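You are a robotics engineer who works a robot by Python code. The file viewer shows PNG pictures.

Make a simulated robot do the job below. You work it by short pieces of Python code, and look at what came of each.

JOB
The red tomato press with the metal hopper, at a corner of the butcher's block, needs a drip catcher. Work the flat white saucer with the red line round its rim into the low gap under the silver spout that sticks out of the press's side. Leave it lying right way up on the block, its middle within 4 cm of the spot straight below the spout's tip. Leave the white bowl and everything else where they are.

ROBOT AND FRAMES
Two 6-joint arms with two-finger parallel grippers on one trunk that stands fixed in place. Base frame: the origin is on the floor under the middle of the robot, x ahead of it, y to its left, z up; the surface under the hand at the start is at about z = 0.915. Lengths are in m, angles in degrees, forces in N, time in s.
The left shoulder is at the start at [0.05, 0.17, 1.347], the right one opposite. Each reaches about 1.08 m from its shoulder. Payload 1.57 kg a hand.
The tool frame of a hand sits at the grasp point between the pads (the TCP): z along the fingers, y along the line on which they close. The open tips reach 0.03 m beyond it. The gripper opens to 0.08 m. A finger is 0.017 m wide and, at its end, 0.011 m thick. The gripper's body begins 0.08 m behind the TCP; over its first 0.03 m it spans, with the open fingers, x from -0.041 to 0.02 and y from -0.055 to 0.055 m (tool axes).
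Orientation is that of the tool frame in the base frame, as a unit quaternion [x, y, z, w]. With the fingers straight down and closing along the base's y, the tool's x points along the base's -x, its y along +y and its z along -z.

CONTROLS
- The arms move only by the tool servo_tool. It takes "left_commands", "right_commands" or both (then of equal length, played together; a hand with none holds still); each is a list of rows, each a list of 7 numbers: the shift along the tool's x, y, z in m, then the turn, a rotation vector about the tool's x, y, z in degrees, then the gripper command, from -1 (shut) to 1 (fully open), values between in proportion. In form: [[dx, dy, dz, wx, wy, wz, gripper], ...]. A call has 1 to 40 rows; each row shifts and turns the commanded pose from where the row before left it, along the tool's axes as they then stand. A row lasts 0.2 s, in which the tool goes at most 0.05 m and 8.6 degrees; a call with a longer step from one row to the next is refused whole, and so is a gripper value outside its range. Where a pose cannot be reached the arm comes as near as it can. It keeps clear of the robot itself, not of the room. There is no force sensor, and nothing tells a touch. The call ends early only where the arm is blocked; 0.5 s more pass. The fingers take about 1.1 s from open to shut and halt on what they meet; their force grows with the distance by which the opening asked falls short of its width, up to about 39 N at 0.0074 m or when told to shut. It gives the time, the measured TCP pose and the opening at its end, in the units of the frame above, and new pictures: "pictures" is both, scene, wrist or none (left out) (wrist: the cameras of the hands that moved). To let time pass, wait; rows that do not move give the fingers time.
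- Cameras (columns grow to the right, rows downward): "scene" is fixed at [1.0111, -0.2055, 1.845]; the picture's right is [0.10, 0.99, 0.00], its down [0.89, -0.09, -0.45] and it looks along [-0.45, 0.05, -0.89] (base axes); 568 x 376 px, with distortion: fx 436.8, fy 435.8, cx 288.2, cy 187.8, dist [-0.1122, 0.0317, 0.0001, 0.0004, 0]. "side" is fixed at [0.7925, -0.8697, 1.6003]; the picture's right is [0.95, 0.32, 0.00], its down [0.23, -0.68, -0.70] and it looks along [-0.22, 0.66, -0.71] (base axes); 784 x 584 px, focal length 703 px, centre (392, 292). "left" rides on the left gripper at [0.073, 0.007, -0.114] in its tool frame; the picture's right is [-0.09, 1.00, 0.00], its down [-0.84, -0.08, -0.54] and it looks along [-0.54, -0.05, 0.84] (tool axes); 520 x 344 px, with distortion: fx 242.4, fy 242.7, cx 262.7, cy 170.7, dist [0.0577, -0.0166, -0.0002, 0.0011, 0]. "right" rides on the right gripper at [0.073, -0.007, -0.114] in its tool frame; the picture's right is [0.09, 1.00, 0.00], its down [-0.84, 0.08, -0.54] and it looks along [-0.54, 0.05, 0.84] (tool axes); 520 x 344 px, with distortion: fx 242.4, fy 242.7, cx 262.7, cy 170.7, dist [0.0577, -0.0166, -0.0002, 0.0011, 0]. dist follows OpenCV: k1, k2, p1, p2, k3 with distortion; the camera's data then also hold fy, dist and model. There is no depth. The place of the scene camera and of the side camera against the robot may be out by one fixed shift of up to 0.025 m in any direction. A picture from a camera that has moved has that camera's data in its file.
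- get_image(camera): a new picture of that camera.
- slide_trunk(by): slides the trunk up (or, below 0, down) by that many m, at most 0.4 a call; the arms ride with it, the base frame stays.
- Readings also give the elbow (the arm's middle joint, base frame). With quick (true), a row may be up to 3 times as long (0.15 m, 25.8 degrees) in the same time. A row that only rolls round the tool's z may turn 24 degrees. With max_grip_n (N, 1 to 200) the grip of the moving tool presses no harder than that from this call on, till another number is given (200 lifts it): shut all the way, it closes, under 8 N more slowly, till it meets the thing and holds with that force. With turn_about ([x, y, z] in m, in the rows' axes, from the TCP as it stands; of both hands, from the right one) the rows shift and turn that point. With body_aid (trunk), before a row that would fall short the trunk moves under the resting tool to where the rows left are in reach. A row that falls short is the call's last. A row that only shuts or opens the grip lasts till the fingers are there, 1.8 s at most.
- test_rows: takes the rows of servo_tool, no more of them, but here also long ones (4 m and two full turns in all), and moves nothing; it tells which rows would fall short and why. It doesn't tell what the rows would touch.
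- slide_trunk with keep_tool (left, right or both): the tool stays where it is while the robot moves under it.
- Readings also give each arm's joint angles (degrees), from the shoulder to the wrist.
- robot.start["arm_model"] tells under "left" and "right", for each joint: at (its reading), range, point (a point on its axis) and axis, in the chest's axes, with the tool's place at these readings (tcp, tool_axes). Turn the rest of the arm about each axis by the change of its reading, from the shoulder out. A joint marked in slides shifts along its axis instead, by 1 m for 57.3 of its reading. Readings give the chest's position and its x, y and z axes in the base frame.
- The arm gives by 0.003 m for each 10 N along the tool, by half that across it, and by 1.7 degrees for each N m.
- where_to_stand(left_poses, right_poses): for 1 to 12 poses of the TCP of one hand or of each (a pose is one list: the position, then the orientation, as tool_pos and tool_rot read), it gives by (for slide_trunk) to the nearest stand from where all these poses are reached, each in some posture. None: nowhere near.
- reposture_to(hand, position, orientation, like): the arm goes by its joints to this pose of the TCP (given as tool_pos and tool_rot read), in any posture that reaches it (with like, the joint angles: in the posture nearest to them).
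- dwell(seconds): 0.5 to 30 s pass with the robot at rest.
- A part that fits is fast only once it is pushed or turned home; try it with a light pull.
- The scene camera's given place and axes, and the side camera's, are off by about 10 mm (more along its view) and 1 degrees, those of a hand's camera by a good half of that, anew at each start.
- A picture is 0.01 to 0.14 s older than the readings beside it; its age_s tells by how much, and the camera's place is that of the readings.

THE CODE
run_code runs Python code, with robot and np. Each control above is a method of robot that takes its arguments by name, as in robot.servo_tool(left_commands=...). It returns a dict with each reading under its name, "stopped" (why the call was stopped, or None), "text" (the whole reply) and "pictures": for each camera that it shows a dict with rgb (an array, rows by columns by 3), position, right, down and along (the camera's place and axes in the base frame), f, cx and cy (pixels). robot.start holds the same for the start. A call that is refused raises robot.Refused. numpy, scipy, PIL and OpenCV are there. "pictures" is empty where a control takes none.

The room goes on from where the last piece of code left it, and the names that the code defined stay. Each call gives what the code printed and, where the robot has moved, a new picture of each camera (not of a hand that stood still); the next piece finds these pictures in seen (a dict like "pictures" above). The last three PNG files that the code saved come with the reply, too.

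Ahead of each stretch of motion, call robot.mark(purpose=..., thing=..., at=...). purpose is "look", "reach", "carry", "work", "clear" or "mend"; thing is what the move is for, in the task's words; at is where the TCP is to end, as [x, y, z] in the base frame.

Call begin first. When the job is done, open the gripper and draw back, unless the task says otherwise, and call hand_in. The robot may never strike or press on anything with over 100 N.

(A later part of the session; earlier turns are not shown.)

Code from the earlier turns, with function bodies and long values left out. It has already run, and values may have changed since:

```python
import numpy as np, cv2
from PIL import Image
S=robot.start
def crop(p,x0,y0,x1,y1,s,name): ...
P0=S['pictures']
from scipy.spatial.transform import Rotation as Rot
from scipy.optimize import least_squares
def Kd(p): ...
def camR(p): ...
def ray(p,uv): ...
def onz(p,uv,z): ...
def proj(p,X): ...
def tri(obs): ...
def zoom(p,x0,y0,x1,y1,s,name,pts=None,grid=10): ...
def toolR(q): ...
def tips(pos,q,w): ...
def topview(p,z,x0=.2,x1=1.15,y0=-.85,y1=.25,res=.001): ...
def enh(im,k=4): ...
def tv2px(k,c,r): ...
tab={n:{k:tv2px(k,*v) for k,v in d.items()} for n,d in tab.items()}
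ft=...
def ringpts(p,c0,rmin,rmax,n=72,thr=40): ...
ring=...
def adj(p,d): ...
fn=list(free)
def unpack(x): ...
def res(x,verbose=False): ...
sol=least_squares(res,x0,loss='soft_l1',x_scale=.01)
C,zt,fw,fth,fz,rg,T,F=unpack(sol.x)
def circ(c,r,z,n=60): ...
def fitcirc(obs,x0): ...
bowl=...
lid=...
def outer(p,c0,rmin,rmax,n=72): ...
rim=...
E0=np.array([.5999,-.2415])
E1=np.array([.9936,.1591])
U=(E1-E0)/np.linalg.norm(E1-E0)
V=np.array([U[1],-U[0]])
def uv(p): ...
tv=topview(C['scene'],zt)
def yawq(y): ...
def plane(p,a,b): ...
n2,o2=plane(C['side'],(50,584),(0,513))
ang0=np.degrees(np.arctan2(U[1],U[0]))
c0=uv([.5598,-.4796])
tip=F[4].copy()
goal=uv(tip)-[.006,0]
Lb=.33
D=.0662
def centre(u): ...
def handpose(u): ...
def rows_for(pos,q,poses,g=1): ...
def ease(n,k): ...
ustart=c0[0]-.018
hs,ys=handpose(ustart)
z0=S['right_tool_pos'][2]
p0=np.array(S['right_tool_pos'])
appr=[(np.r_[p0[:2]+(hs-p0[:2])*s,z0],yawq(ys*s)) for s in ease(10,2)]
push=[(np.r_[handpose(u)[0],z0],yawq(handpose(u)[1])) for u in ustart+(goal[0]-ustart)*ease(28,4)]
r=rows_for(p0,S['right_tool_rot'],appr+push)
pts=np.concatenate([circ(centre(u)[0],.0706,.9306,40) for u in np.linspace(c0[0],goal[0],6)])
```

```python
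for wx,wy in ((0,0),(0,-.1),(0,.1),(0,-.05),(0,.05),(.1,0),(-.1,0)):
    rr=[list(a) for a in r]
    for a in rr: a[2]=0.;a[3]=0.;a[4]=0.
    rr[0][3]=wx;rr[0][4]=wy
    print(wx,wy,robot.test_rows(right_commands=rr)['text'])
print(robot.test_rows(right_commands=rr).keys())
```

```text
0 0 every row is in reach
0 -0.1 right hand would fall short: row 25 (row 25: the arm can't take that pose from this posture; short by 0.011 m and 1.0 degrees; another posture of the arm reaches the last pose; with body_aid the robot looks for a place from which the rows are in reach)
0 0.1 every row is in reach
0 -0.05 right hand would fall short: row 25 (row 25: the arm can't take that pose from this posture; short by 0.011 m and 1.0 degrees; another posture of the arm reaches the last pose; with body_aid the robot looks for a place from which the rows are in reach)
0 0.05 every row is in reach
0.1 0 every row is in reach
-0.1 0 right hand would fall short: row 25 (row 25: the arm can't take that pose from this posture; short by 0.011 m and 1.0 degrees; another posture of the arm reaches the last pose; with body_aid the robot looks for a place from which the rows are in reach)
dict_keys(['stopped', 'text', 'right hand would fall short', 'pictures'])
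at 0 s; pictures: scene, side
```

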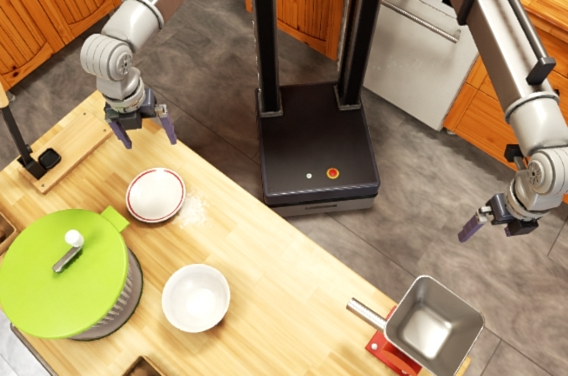

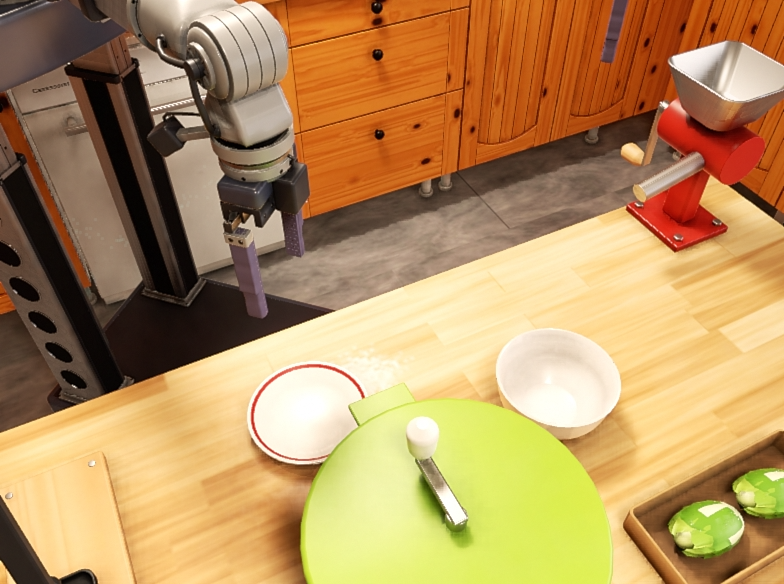

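```python
def flat(rows):
    rr=[list(a) for a in rows]
    for a in rr: a[2]=0.;a[3]=0.;a[4]=0.
    return rr
robot.mark(purpose="reach",thing="the flat white saucer with the red line",at=[float(hs[0]),float(hs[1]),0.951])
R1=robot.servo_tool(right_commands=flat(r[:10]),pictures="both")
print(R1['text'])
P1=R1['pictures'];print(P1.keys())
```

```text
time_s: 2.4
left_tool_pos: [0.7931, 0.1698, 1.1254]
left_tool_rot: [0.0, 1.0, 0.001, 0.0]
left_width: 0.0797
left_joint angles: [0.0, 0.0, 8.9, 10.7, 0.0, -90.0, 0.0]
left_elbow: [0.6885, 0.1739, 1.3478]
right_tool_pos: [0.5201, -0.5544, 1.1242]
right_tool_rot: [-0.521, 0.853, 0.0, 0.0]
right_width: 0.08
right_joint angles: [39.3, 0.0, 5.5, 6.3, 0.0, -90.0, -102.1]
right_elbow: [0.4426, -0.489, 1.3475]
right joints allow a turn about the tool's z of: [270.0, -70.0]
trunk travel left (down, up): [-0.852, 0.118]
chest position: [0.0014, -0.0009, 1.3459]
chest axes: [[1.0, 0.0, -0.0006], [0.0, 1.0, 0.0006], [0.0006, -0.0006, 1.0]]
dict_keys(['scene', 'right'])
at 2 s; pictures: scene, right, side
```

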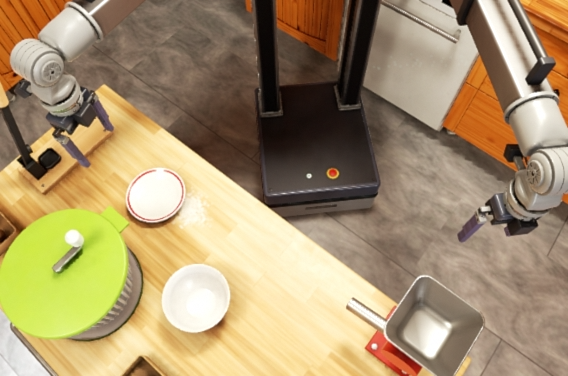

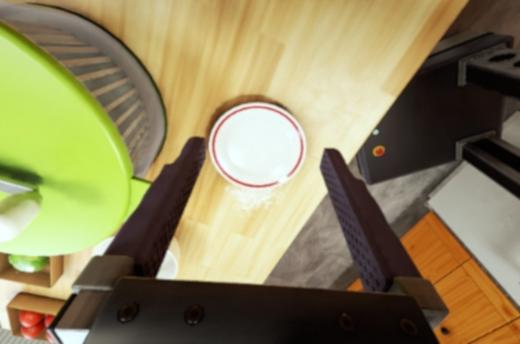

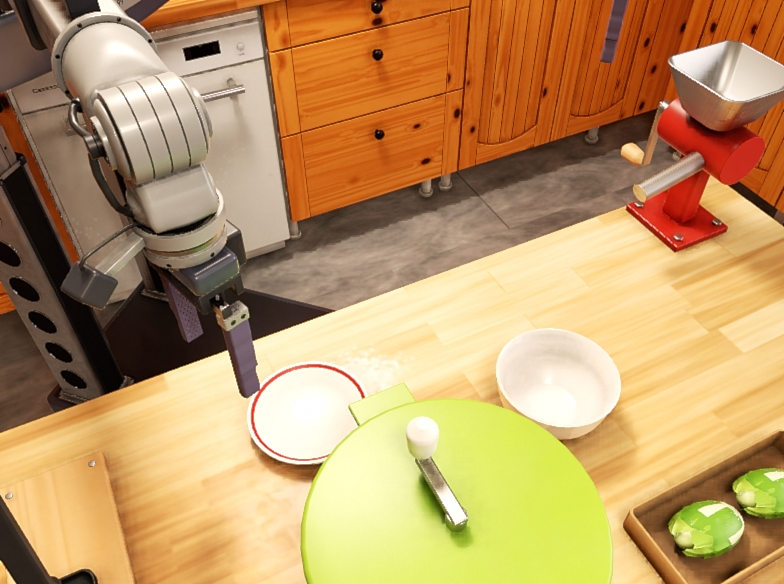

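```python
def handcam(p,base=P0['right'],cal=None):
    cal=cal or C['right']
    Rb=camR(base);dR=Rb.T@camR(cal);dp=Rb.T@(cal['position']-base['position'])
    q=dict(p);R=camR(p);q['position']=p['position']+R@dp;q['right'],q['down'],q['along']=(R@dR).T
    return q
def fixed(k,p):
    q=dict(C[k]);q['rgb']=p['rgb'];return q
h1=handcam(P1['right'])
rp=ringpts(h1,(258,145),32,50);print(len(rp))
print('both right views',fitcirc([(h1,rp),(C['right'],ring['right'])],rg))
print('all',fitcirc([(h1,rp),(C['right'],ring['right']),(C['scene'],ring['scene']),(C['side'],ring['side'])],rg))
W=onz(h1,rp,rg[2]);s=least_squares(lambda x:np.linalg.norm(W[:,:2]-x[:2],axis=1)-x[2],[.56,-.48,.06]);print(s.x,rg)
# block height by photo-consistency between the two hand views
def hp(im):
    g=im[...,2].astype('f4');return cv2.GaussianBlur(g,(0,0),1.2)-cv2.GaussianBlur(g,(0,0),7)
for box in ((.585,.66,-.40,-.33),(.47,.52,-.60,-.56),(.46,.50,-.43,-.40)):
  out=[]
  for z in np.arange(.900,.926,.002):
    x0_,x1_,y0_,y1_=box;m=.02
    a=hp(topview(C['right'],z,x0_-m,x1_+m,y0_-m,y1_+m))[20:-20,20:-20];b=hp(topview(h1,z,x0_-m,x1_+m,y0_-m,y1_+m))[20:-20,20:-20]
    out.append((round(z,3),round(float(np.corrcoef(a.ravel(),b.ravel())[0,1]),3)))
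  print(out)
T1=tips(R1['right_tool_pos'],R1['right_tool_rot'],.08)
zoom(fixed('side',seen['side']),150,270,400,480,5,'a.png',pts=proj(C['side'],T1),grid=20)
zoom(h1,180,80,340,230,7,'b.png',pts=proj(h1,circ(rg,rg[3],rg[2])))
```

```text
65
both right views (array([ 0.5607, -0.4801,  0.9264,  0.0648]), np.float64(0.0003275416607623899))
all (array([ 0.5597, -0.4801,  0.9291,  0.0644]), np.float64(0.0013845561513349536))
[ 0.5599 -0.4816  0.0641] [ 0.5597 -0.4798  0.9296  0.0643]
[(np.float64(0.9), 0.129), (np.float64(0.902), 0.226), (np.float64(0.904), 0.32), (np.float64(0.906), 0.392), (np.float64(0.908), 0.436), (np.float64(0.91), 0.445), (np.float64(0.912), 0.416), (np.float64(0.914), 0.362), (np.float64(0.916), 0.292), (np.float64(0.918), 0.217), (np.float64(0.92), 0.146), (np.float64(0.922), 0.086), (np.float64(0.924), 0.032), (np.float64(0.926), -0.017)]
[(np.float64(0.9), 0.536), (np.float64(0.902), 0.708), (np.float64(0.904), 0.853), (np.float64(0.906), 0.949), (np.float64(0.908), 0.985), (np.float64(0.91), 0.949), (np.float64(0.912), 0.846), (np.float64(0.914), 0.685), (np.float64(0.916), 0.486), (np.float64(0.918), 0.27), (np.float64(0.92), 0.062), (np.float64(0.922), -0.127), (np.float64(0.924), -0.275), (np.float64(0.926), -0.377)]
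[(np.float64(0.9), 0.432), (np.float64(0.902), 0.396), (np.float64(0.904), 0.363), (np.float64(0.906), 0.326), (np.float64(0.908), 0.287), (np.float64(0.91), 0.243), (np.float64(0.912), 0.196), (np.float64(0.914), 0.153), (np.float64(0.916), 0.117), (np.float64(0.918), 0.088), (np.float64(0.92), 0.063), (np.float64(0.922), 0.041), (np.float64(0.924), 0.033), (np.float64(0.926), 0.023)]
at 2 s; pictures: a.png, b.png
```

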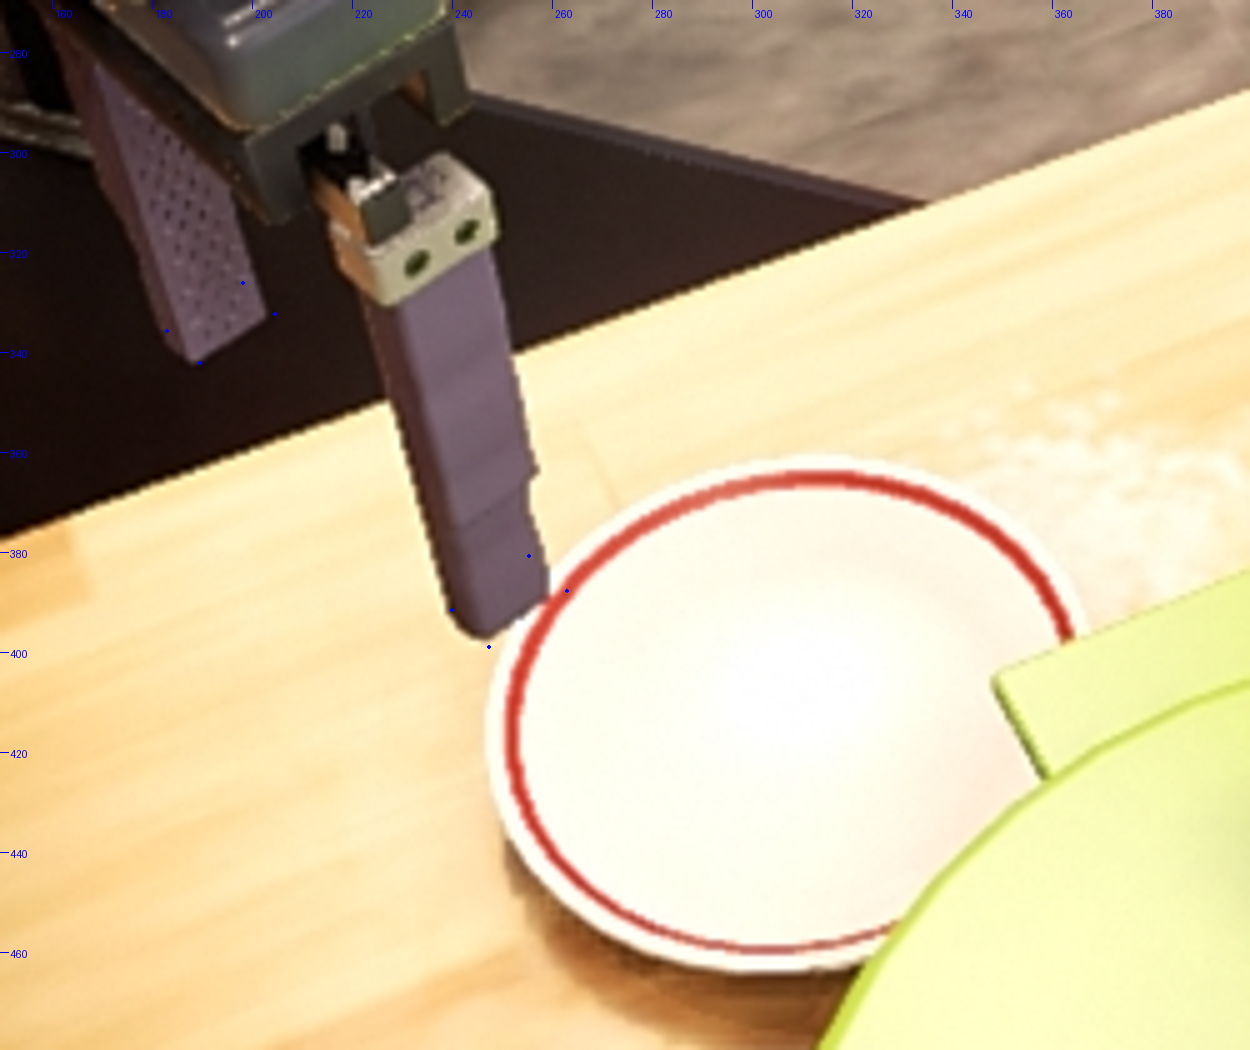

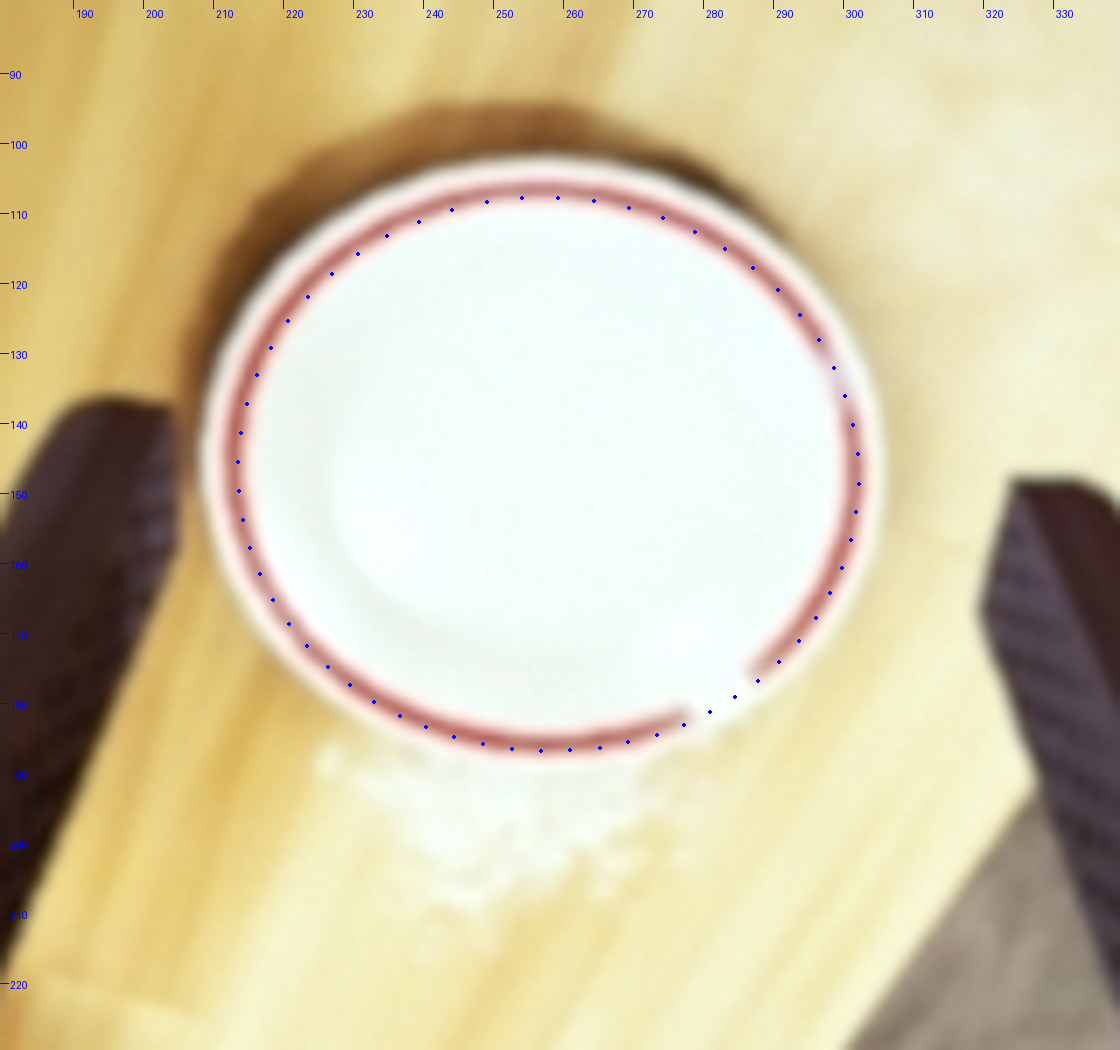

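```python
R2=robot.slide_trunk(by=-0.174)
print(R2['text'])
P2={k:robot.get_image(camera=k)['pictures'][k] for k in ('right','left')}
h2=handcam(P2['right'])
zoom(h2,0,0,520,344,3,'a.png',pts=proj(h2,circ(rg,rg[3],rg[2])),grid=20)
```

```text
time_s: 5.0
left_tool_pos: [0.7924, 0.1709, 0.9517]
left_tool_rot: [0.0, 1.0, 0.001, 0.0]
left_width: 0.0797
left_joint angles: [0.0, 0.0, 8.9, 10.7, 0.0, -90.0, 0.0]
left_elbow: [0.693, 0.1675, 1.1748]
right_tool_pos: [0.521, -0.5556, 0.9523]
right_tool_rot: [-0.521, 0.854, 0.0, 0.0]
right_width: 0.08
right_joint angles: [39.3, 0.0, 5.5, 6.3, -0.1, -89.9, -102.0]
right_elbow: [0.4394, -0.4891, 1.1709]
trunk travel left (down, up): [-0.678, 0.292]
chest position: [0.0013, -0.001, 1.1726]
chest axes: [[1.0, 0.0, -0.0005], [0.0, 1.0, 0.0005], [0.0005, -0.0005, 1.0]]
at 5 s; pictures: scene, right, left, side, a.png
```

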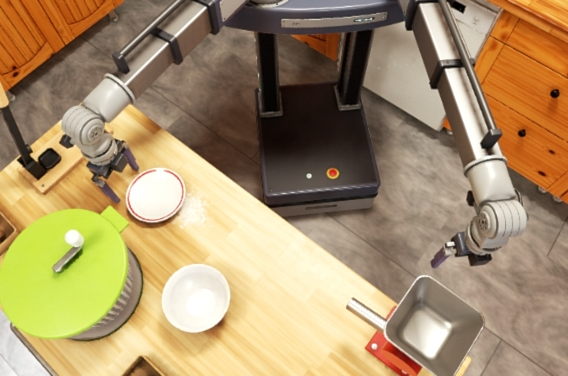

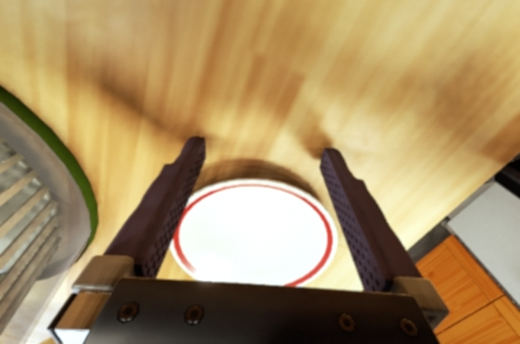

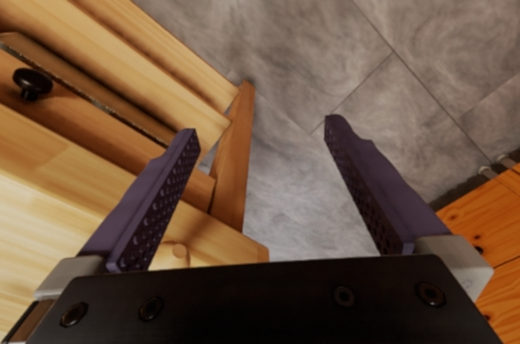

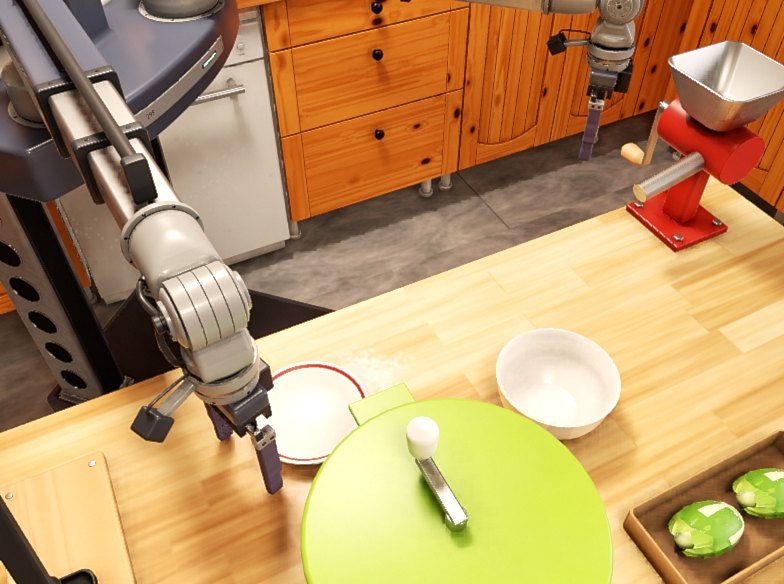

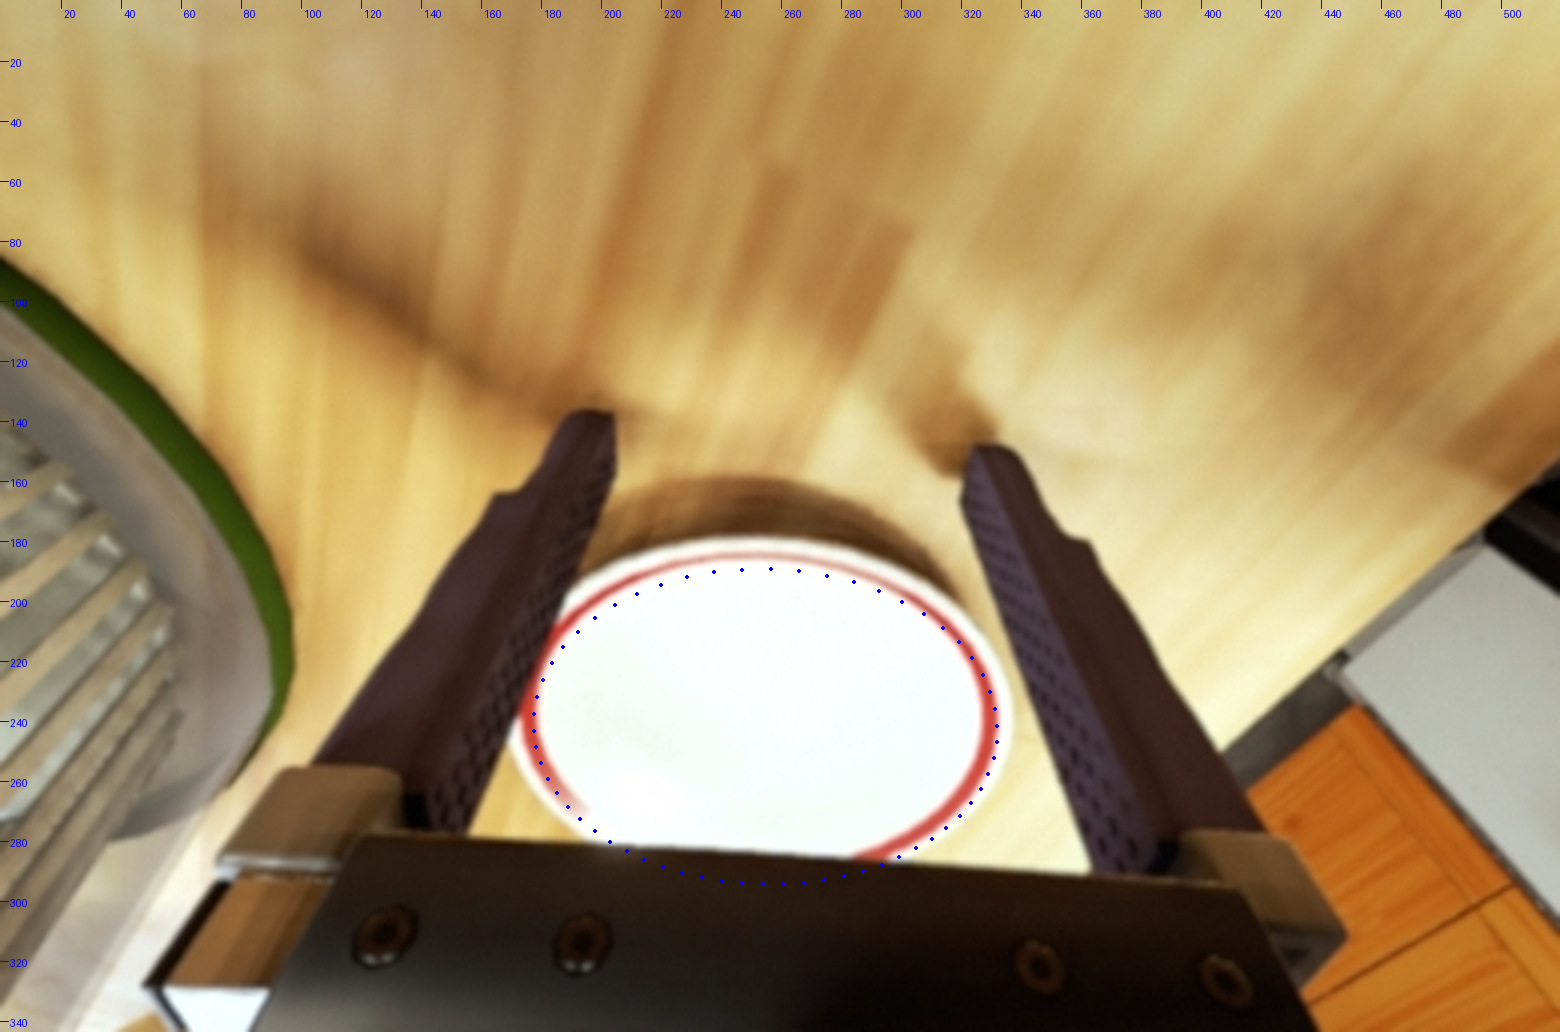

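```python
def ringpts2(p,c,r,z,n=72,w=.009,thr=25):
    im=p['rgb'].astype('f4'); red=im[...,0]-.5*(im[...,1]+im[...,2]);gbm=im[...,1]-im[...,2];out=[]
    for a in np.linspace(0,2*np.pi,n,endpoint=False):
        rs=np.linspace(r-2*w,r+w,81);X=np.c_[c[0]+rs*np.cos(a),c[1]+rs*np.sin(a),np.full(81,z)];q=proj(p,X).astype('f4')
        g=lambda m:cv2.remap(m,q[None,:,0].copy(),q[None,:,1].copy(),cv2.INTER_LINEAR)[0]
        rr=g(red);ok=(rr>thr)&(g(gbm)<.35*rr)&(g(im[...,0])>140)
        if ok.sum()<3 or ok[0]: continue
        i=np.argmax(ok);j=i
        while j<81 and ok[j]:j+=1
        if j-i<3 or j-i>30 or j>=78 or g(im[...,2])[max(i-6,0)]<170 or g(im[...,1])[j:j+6].max()<190: continue
        ww=rr[i:j]-thr;out.append((q[i:j]*ww[:,None]).sum(0)/ww.sum())
    return np.array(out)
rp2=ringpts2(h2,rg,rg[3],rg[2]);print(len(rp2))
print('2 vertical',fitcirc([(h1,rp),(h2,rp2)],rg))
views=[(P0['right'],ring['right']),(P1['right'],rp),(P2['right'],rp2)]
ptsT={'A':[tab['A']['right'],None,None],'B':[tab['B']['right'],None,(304.5,74)]}
def res2(x,verbose=False):
    cal=adj(P0['right'],x[:6]);c=x[6:10];r=list(x[:3]/.005)+list(x[3:6]/.01)
    for i,(p,pts) in enumerate(views):
        h=handcam(p,cal=cal);d=x[10+6*i:16+6*i];h=adj(h,d);r+=list(d[:3]/.0007)+list(d[3:]/.001)
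        e=np.linalg.norm(onz(h,pts,c[2])[:,:2]-c[:2],axis=1)-c[3];r+=list(e/.0006)
        if verbose:print(e.mean(),e.std())
    for k,h,s,xs,o,uv_ in ft[:4]:
        X=np.array(S[h+'_tool_pos'])+toolR(S[h+'_tool_rot'])@np.array([xs*fw,s*.04,.03])
        e=proj(cal,X)[0]-uv_;r+=list(e/1.)
        if verbose:print(e)
    return np.array(r)
s2=least_squares(res2,np.r_[sol.x[12:18],rg,np.zeros(18)],x_scale=.01,loss='soft_l1');res2(s2.x,True)
print(s2.x[:10],np.sqrt(np.diag(np.linalg.inv(s2.jac.T@s2.jac)))[:10]);print(s2.x[10:].reshape(3,6))
cal2=adj(P0['right'],s2.x[:6])
hs_=[adj(handcam(p,cal=cal2),s2.x[10+6*i:16+6*i]) for i,(p,_) in enumerate(views)]
for a_,b_ in ((0,1),(1,2),(0,2)):
  out=[]
  for z in np.arange(.902,.922,.001):
    x0_,x1_,y0_,y1_=(.48,.52,-.62,-.585);m=.02
    a=hp(topview(hs_[a_],z,x0_-m,x1_+m,y0_-m,y1_+m))[20:-20,20:-20];b=hp(topview(hs_[b_],z,x0_-m,x1_+m,y0_-m,y1_+m))[20:-20,20:-20]
    out.append((float(np.corrcoef(a.ravel(),b.ravel())[0,1]),float(z)))
  print(a_,b_,max(out))
print(P2['right']['position'],P1['right']['position'])
zoom(hs_[2],150,120,370,300,6,'a.png',pts=np.r_[rp2,proj(hs_[2],circ(s2.x[6:8],.0706,s2.x[8]+.001))])
```

```text
40
2 vertical (array([ 0.5612, -0.4796,  0.9248,  0.0651]), np.float64(0.0009202570300159002))
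9.816102986731053e-06 7.090008002689425e-05
-9.870558780280664e-06 7.816034826281419e-05
3.915889209775425e-07 7.602445864714959e-05
[0.3815 0.099 ]
[-0.1206  0.2752]
[ 0.1391 -0.475 ]
[-0.4211  0.2958]
[-0.008   0.0003  0.0008 -0.0044  0.0032 -0.0017  0.5615 -0.48    0.9238  0.0647] [0.0008 0.0008 0.0012 0.0026 0.003  0.006  0.0007 0.0007 0.0015 0.0003]
[[-0.0001  0.0002 -0.0003  0.0002  0.0002  0.    ]
 [ 0.0001 -0.0005  0.     -0.0002 -0.0002 -0.0001]
 [ 0.      0.0002  0.0003  0.0001 -0.0001  0.    ]]
0 1 (0.9734621883997121, 0.905)
1 2 (0.9492176220266413, 0.904)
0 2 (0.9032011991433556, 0.906)
[ 0.4943 -0.6244  1.0636] [ 0.4947 -0.6236  1.239 ]
at 5 s; pictures: a.png
```

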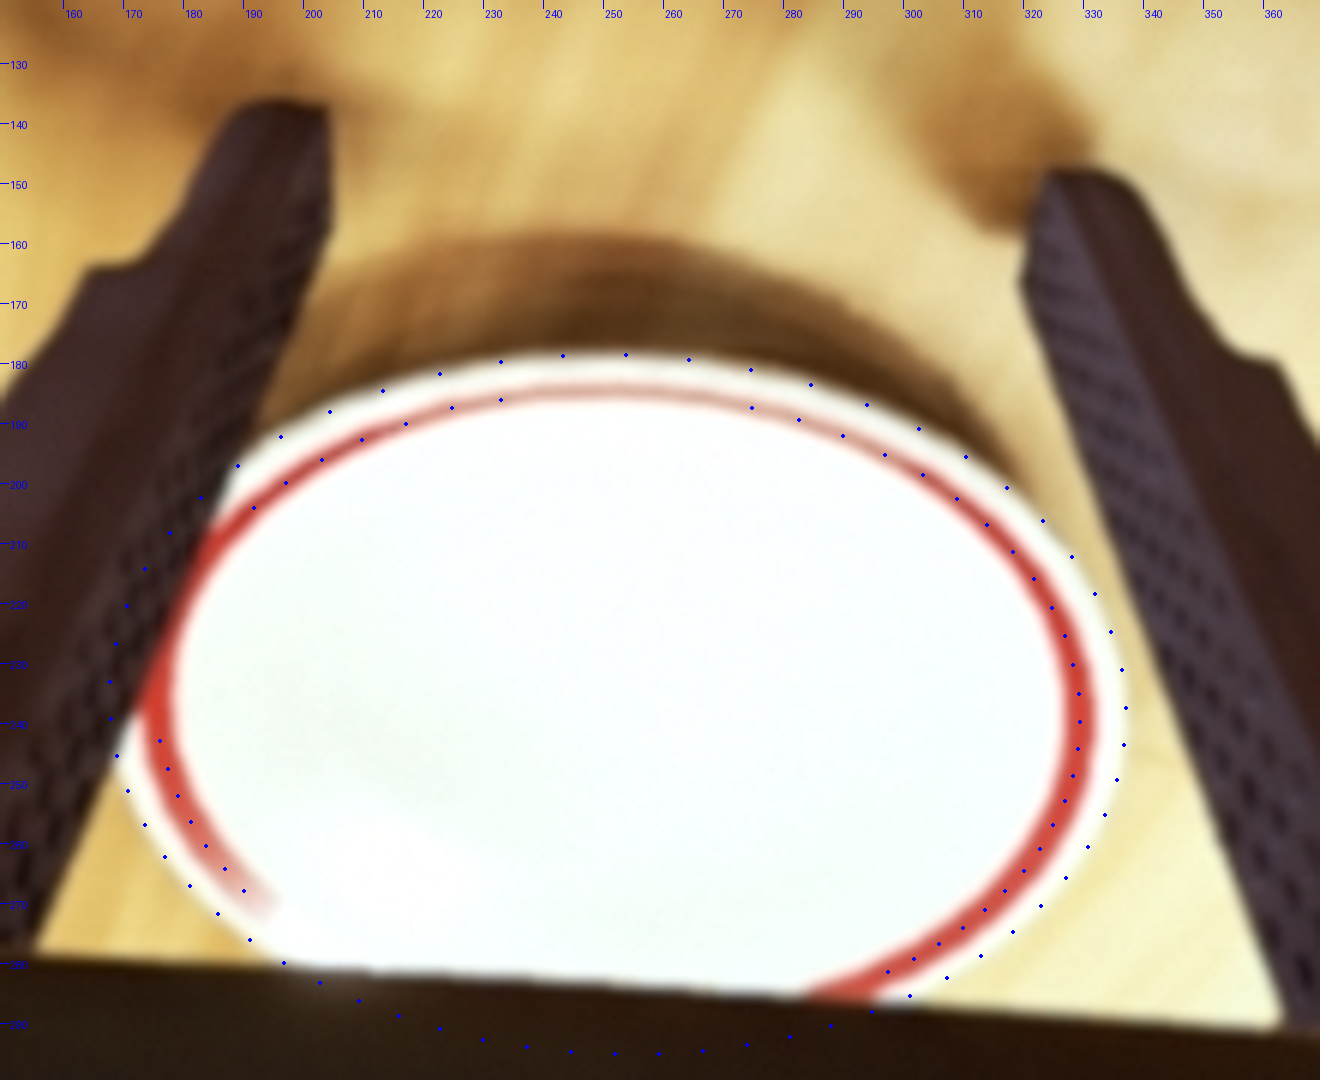

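```python
P2['scene']=seen['scene'];P2['side']=seen['side']
T2=tips(R2['right_tool_pos'],R2['right_tool_rot'],.08)
zoom(fixed('side',P2['side']),195,400,315,510,10,'a.png',pts=proj(C['side'],T2))
zoom(fixed('scene',P2['scene']),85,140,165,215,14,'b.png',pts=proj(C['scene'],T2))
zoom(fixed('scene',P1['scene']),50,100,130,175,14,'c.png',pts=proj(C['scene'],T1))
print(proj(C['side'],T2),proj(C['scene'],T2),proj(C['scene'],T1),proj(C['side'],T1),sep='\n')
g=robot.get_image(camera='right');print(g['text'])
```

```text
[[278.247  477.987 ]
 [284.6581 484.6405]
 [265.5769 488.1503]
 [271.9665 494.9522]
 [234.2591 432.3363]
 [228.5507 426.4122]
 [221.7651 441.5103]
 [216.0831 435.4615]]
[[119.6707 199.2173]
 [117.3312 203.2105]
 [113.5863 196.864 ]
 [111.233  200.8326]
 [136.2566 171.0967]
 [138.478  167.3555]
 [130.2755 168.914 ]
 [132.5115 165.1951]]
[[ 90.8405 163.4976]
 [ 87.9465 168.0214]
 [ 83.8977 160.9156]
 [ 80.9867 165.4056]
 [111.2605 131.8763]
 [113.9818 127.7014]
 [104.4447 129.5249]
 [107.1841 125.3796]]
[[255.3545 380.6269]
 [262.8365 387.7352]
 [239.8943 391.5208]
 [247.3404 398.8196]
 [204.5798 332.3887]
 [198.0615 326.1961]
 [189.4087 342.0341]
 [182.9333 335.6867]]
taken
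at 5 s; pictures: a.png, b.png, c.png
```

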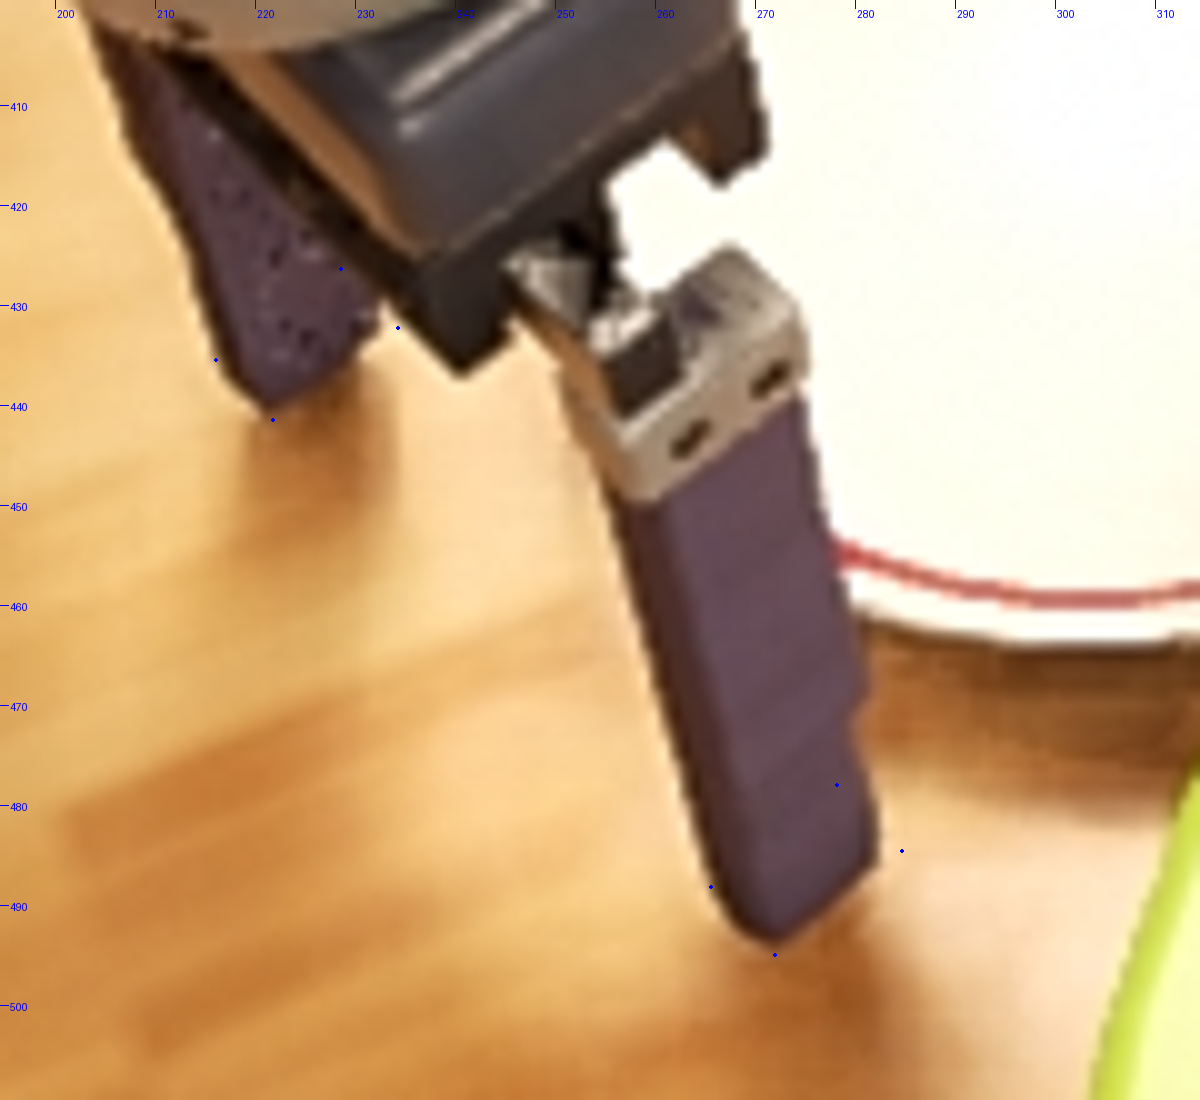

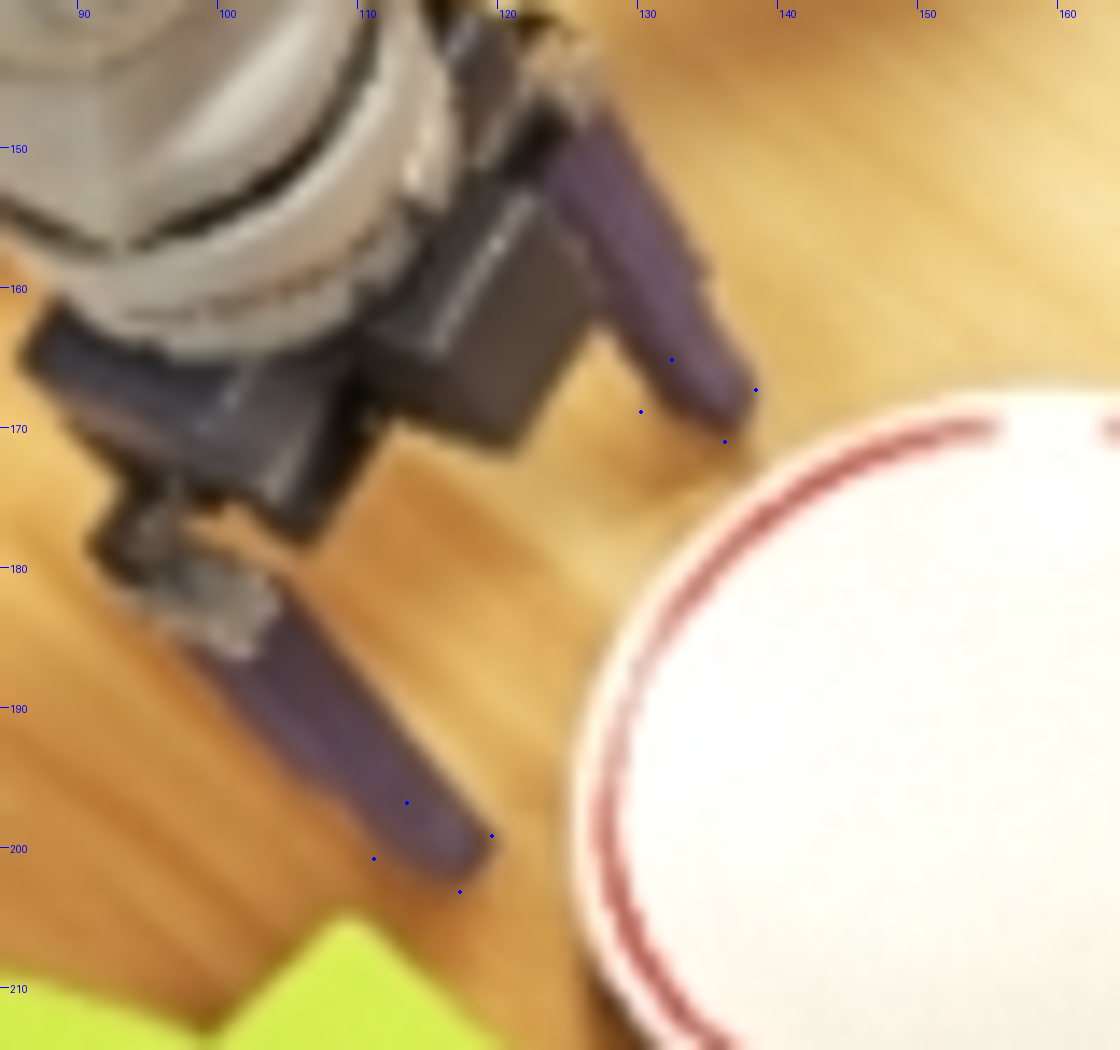

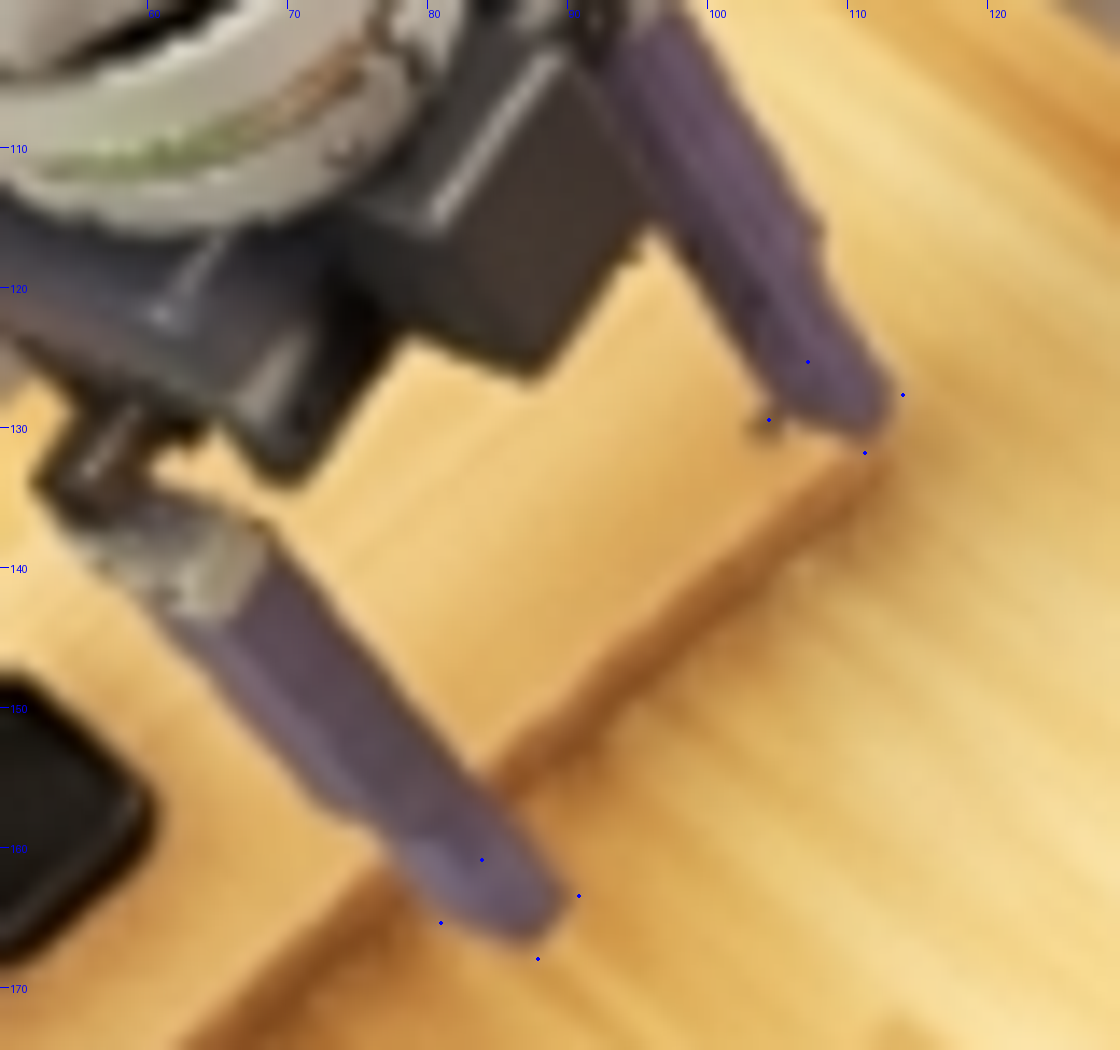

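```python
print(g['pictures']['right']['position'],seen['right']['position'])
poseN={1:(np.array([.5206,-.555,1.1243]),yawq(62.8)),2:(np.array([.5206,-.555,.9503]),yawq(62.8))}
ft2=[('side',2,1,1,0,(221.3,440.7)),('side',2,1,-1,0,(232.7,432)),('side',2,-1,1,1,(272,494.3)),('side',2,-1,-1,1,(282.5,485.7)),
('side',1,1,1,0,(188,342)),('side',1,1,-1,0,(202.7,333.3)),('side',1,-1,1,1,(246.3,397.7)),('side',1,-1,-1,1,(259.5,389)),
('scene',2,-1,-1,0,(120,199.5)),('scene',2,-1,-1,1,(117.5,203)),('scene',2,1,-1,0,(136.5,170.8)),('scene',2,1,-1,1,(138.6,167.5)),
('scene',1,-1,-1,0,(90.2,163.6)),('scene',1,-1,-1,1,(87.3,167)),('scene',1,1,-1,0,(111.2,131)),('scene',1,1,-1,1,(113.5,127.8))]
def nominal(pos,q):
    R0=toolR(yawq(0));p0_=np.array([.5253,-.4442,1.1243]);R=toolR(q)@R0.T
    p=dict(P0['right']);p['position']=pos+R@(P0['right']['position']-p0_);p['right'],p['down'],p['along']=(R@camR(P0['right'])).T;return p
# patch matches on the block between hand view 0 and views 1, 2
extra=[]
for (cx_,cy_) in ((.49,-.60),(.505,-.63),(.475,-.41),(.70,-.18),(.635,-.41),(.68,-.32),(.71,-.36)):
    for i in (1,2):
        zz=.905;a=hp(topview(hs_[0],zz,cx_-.04,cx_+.04,cy_-.04,cy_+.04))[22:-22,22:-22];b=hp(topview(hs_[i],zz,cx_-.04,cx_+.04,cy_-.04,cy_+.04))[16:-16,16:-16]
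        m=cv2.matchTemplate(b,a,cv2.TM_CCOEFF_NORMED);_,mx,_,(u_,v_)=cv2.minMaxLoc(m)
        if mx>.85 and 0<u_<m.shape[1]-1 and 0<v_<m.shape[0]-1:
            du=.5*(m[v_,u_-1]-m[v_,u_+1])/(m[v_,u_-1]-2*mx+m[v_,u_+1]);dv=.5*(m[v_-1,u_]-m[v_+1,u_])/(m[v_-1,u_]-2*mx+m[v_+1,u_])
            sh=np.array([v_+dv-6,u_+du-6])*.001;print(cx_,cy_,i,round(mx,2),sh)
            extra.append((i,proj(hs_[0],[cx_,cy_,zz])[0],proj(hs_[i],[cx_+sh[0],cy_+sh[1],zz])[0]))
N0=len(sol.x)
def res3(x,verbose=False):
    r=res(x[:N0]).copy();r[24]*=.4
    C_,zt,fw,fth,fz,rg,T,F=unpack(x[:N0]);r=list(r);H={0:C_['right']}
    for i,pts in ((1,rp),(2,rp2)):
        d=x[N0+6*(i-1):N0+6*i];r+=list(d[:3]/.0008)+list(d[3:]/.002)
        pos=poseN[i][0]+d[:3];q=(Rot.from_rotvec(d[3:])*Rot.from_quat(poseN[i][1])).as_quat()
        h=handcam(nominal(pos,q),cal=C_['right']);H[i]=h
        e=np.linalg.norm(onz(h,pts,rg[2])[:,:2]-rg[:2],axis=1)-rg[3];r+=list(e/.0007)
        if verbose:print('ring',i,e.mean(),e.std())
        for k,j,s,xs,o,uv_ in ft2:
            if j==i:
                e=proj(C_[k],pos+toolR(q)@np.array([xs*fw,s*(.04+o*fth),fz]))[0]-uv_;r+=list(e/.8)
                if verbose:print(k,j,e.round(1))
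    for i,a,b in extra:
        e=proj(H[i],onz(H[0],a,zt))[0]-b;r+=list(e/.6)
        if verbose:print('patch',i,e.round(1))
    return np.array(r)
s3=least_squares(res3,np.r_[sol.x,np.zeros(12)],loss='soft_l1',x_scale=.01);res3(s3.x,True)
C3,zt3,fw3,fth3,fz3,rg3,T3,F3=unpack(s3.x[:N0]);print(zt3,fw3,fth3,fz3,rg3,s3.x[N0:]);print(s3.x[:24].reshape(4,6))
print(np.sqrt(np.diag(np.linalg.inv(s3.jac.T@s3.jac)))[24:32])
for n,t in zip(fn,F3):print(n,t,uv(t))
print(uv(T3[13]),uv(T3[10]),uv(T3[12]))
```

```text
[ 0.4943 -0.6244  1.0636] [ 0.4943 -0.6244  1.0636]
0.49 -0.6 1 0.98 [-0.0001  0.0003]
0.49 -0.6 2 0.92 [0.0005 0.0006]
0.71 -0.36 1 0.99 [-0.0001 -0.    ]
ring 1 -2.6284552890283908e-05 6.880661795438496e-05
side 1 [0.6 0. ]
side 1 [-0.2 -0.1]
side 1 [-0.2  0.9]
side 1 [ 0.8 -0.5]
scene 1 [-0.1 -0.6]
scene 1 [-0.   0.4]
scene 1 [-0.6  0.5]
scene 1 [-0.3 -0.3]
ring 2 -2.046210065607956e-06 9.25482276648858e-05
side 2 [0.4 0.5]
side 2 [0.4 0.9]
side 2 [-0.6  0.1]
side 2 [ 0.5 -0.7]
scene 2 [-0.1 -0.6]
scene 2 [ 0.1 -0.3]
scene 2 [-0.   0.1]
scene 2 [ 0.  -0.2]
patch 1 [-0.1  0.3]
patch 2 [ 0.9 -0.1]
patch 1 [ 0.1 -0. ]
0.9118403574121913 0.007750797514077375 0.010649719551402011 0.02999407592534335 [ 0.5597 -0.4798  0.9297  0.0642] [-0.0011 -0.0004  0.0001 -0.0006 -0.0001 -0.0002 -0.0008 -0.0002  0.0003 -0.0002  0.0002 -0.0016]
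[[ 0.0054 -0.0109 -0.0042 -0.0039 -0.0182 -0.0049]
 [ 0.0045 -0.0173  0.0046 -0.01   -0.0008 -0.0051]
 [-0.0098 -0.0001  0.0034 -0.0037  0.0005  0.001 ]
 [ 0.0105  0.0035 -0.0023  0.0015  0.001  -0.0068]]
[0.0012 0.0002 0.0005 0.001  0.0005 0.0004 0.0012 0.0001]
bolt0 [ 0.3656 -0.6157  0.9308] [-0.4311  0.0951]
b1 [0.8883 0.0245 0.9261] [0.3918 0.0192]
b2 [ 0.9474 -0.0383  0.9298] [0.3885 0.1054]
b3 [0.9387 0.0748 0.928 ] [0.463  0.0199]
tip [ 0.873  -0.087   1.0265] [0.3017 0.0865]
tab1 [ 0.6774 -0.4949  1.0518] [-0.1264  0.2329]
tab2 [ 0.6362 -0.5371  1.0521] [-0.1854  0.2331]
pc2 [ 0.9477 -0.0567  0.9259] [0.3756 0.1185]
knob [ 0.7202 -0.5779  1.1059] [-0.1557  0.3216]
[0.3791 0.0088] [ 0.     -0.0001] [ 0.5617 -0.0002]
at 5 s; pictures: none, as the robot has not moved
```

```python
rows=flat(r[10:])
t=robot.test_rows(right_commands=rows);print(t['text'])
if 'every row is in reach' in t['text']:
    he,ye=handpose(goal[0])
    robot.mark(purpose="work",thing="slide the saucer into the gap under the press's spout",at=[float(he[0]),float(he[1]),0.950])
    R3=robot.servo_tool(right_commands=rows,pictures="both");print(R3['text'])
```

```text
every row is in reach
time_s: 9.0
left_tool_pos: [0.7928, 0.1709, 0.9514]
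left_tool_rot: [0.0, 1.0, 0.0, 0.0]
left_width: 0.0797
left_joint angles: [0.0, 0.0, 8.9, 10.7, 0.0, -90.0, 0.0]
left_elbow: [0.6932, 0.1684, 1.1754]
right_tool_pos: [0.6499, -0.3261, 0.9523]
right_tool_rot: [-0.426, 0.905, -0.003, -0.001]
right_width: 0.08
right_joint angles: [14.6, 0.0, 5.9, 6.6, -0.3, -90.0, -65.1]
right_elbow: [0.553, -0.3012, 1.1759]
right hand out of reach, approached as far as the arm can: row 15 (row 15: the arm can't take that pose from this posture; short by 0.022 m and 1.0 degrees)
right joints allow a turn about the tool's z of: [230.0, -100.0]
trunk travel left (down, up): [-0.678, 0.292]
chest position: [0.0015, -0.0006, 1.1725]
chest axes: [[1.0, 0.0001, -0.0007], [-0.0001, 1.0, 0.0002], [0.0007, -0.0002, 1.0]]
at 9 s; pictures: scene, right, side
```

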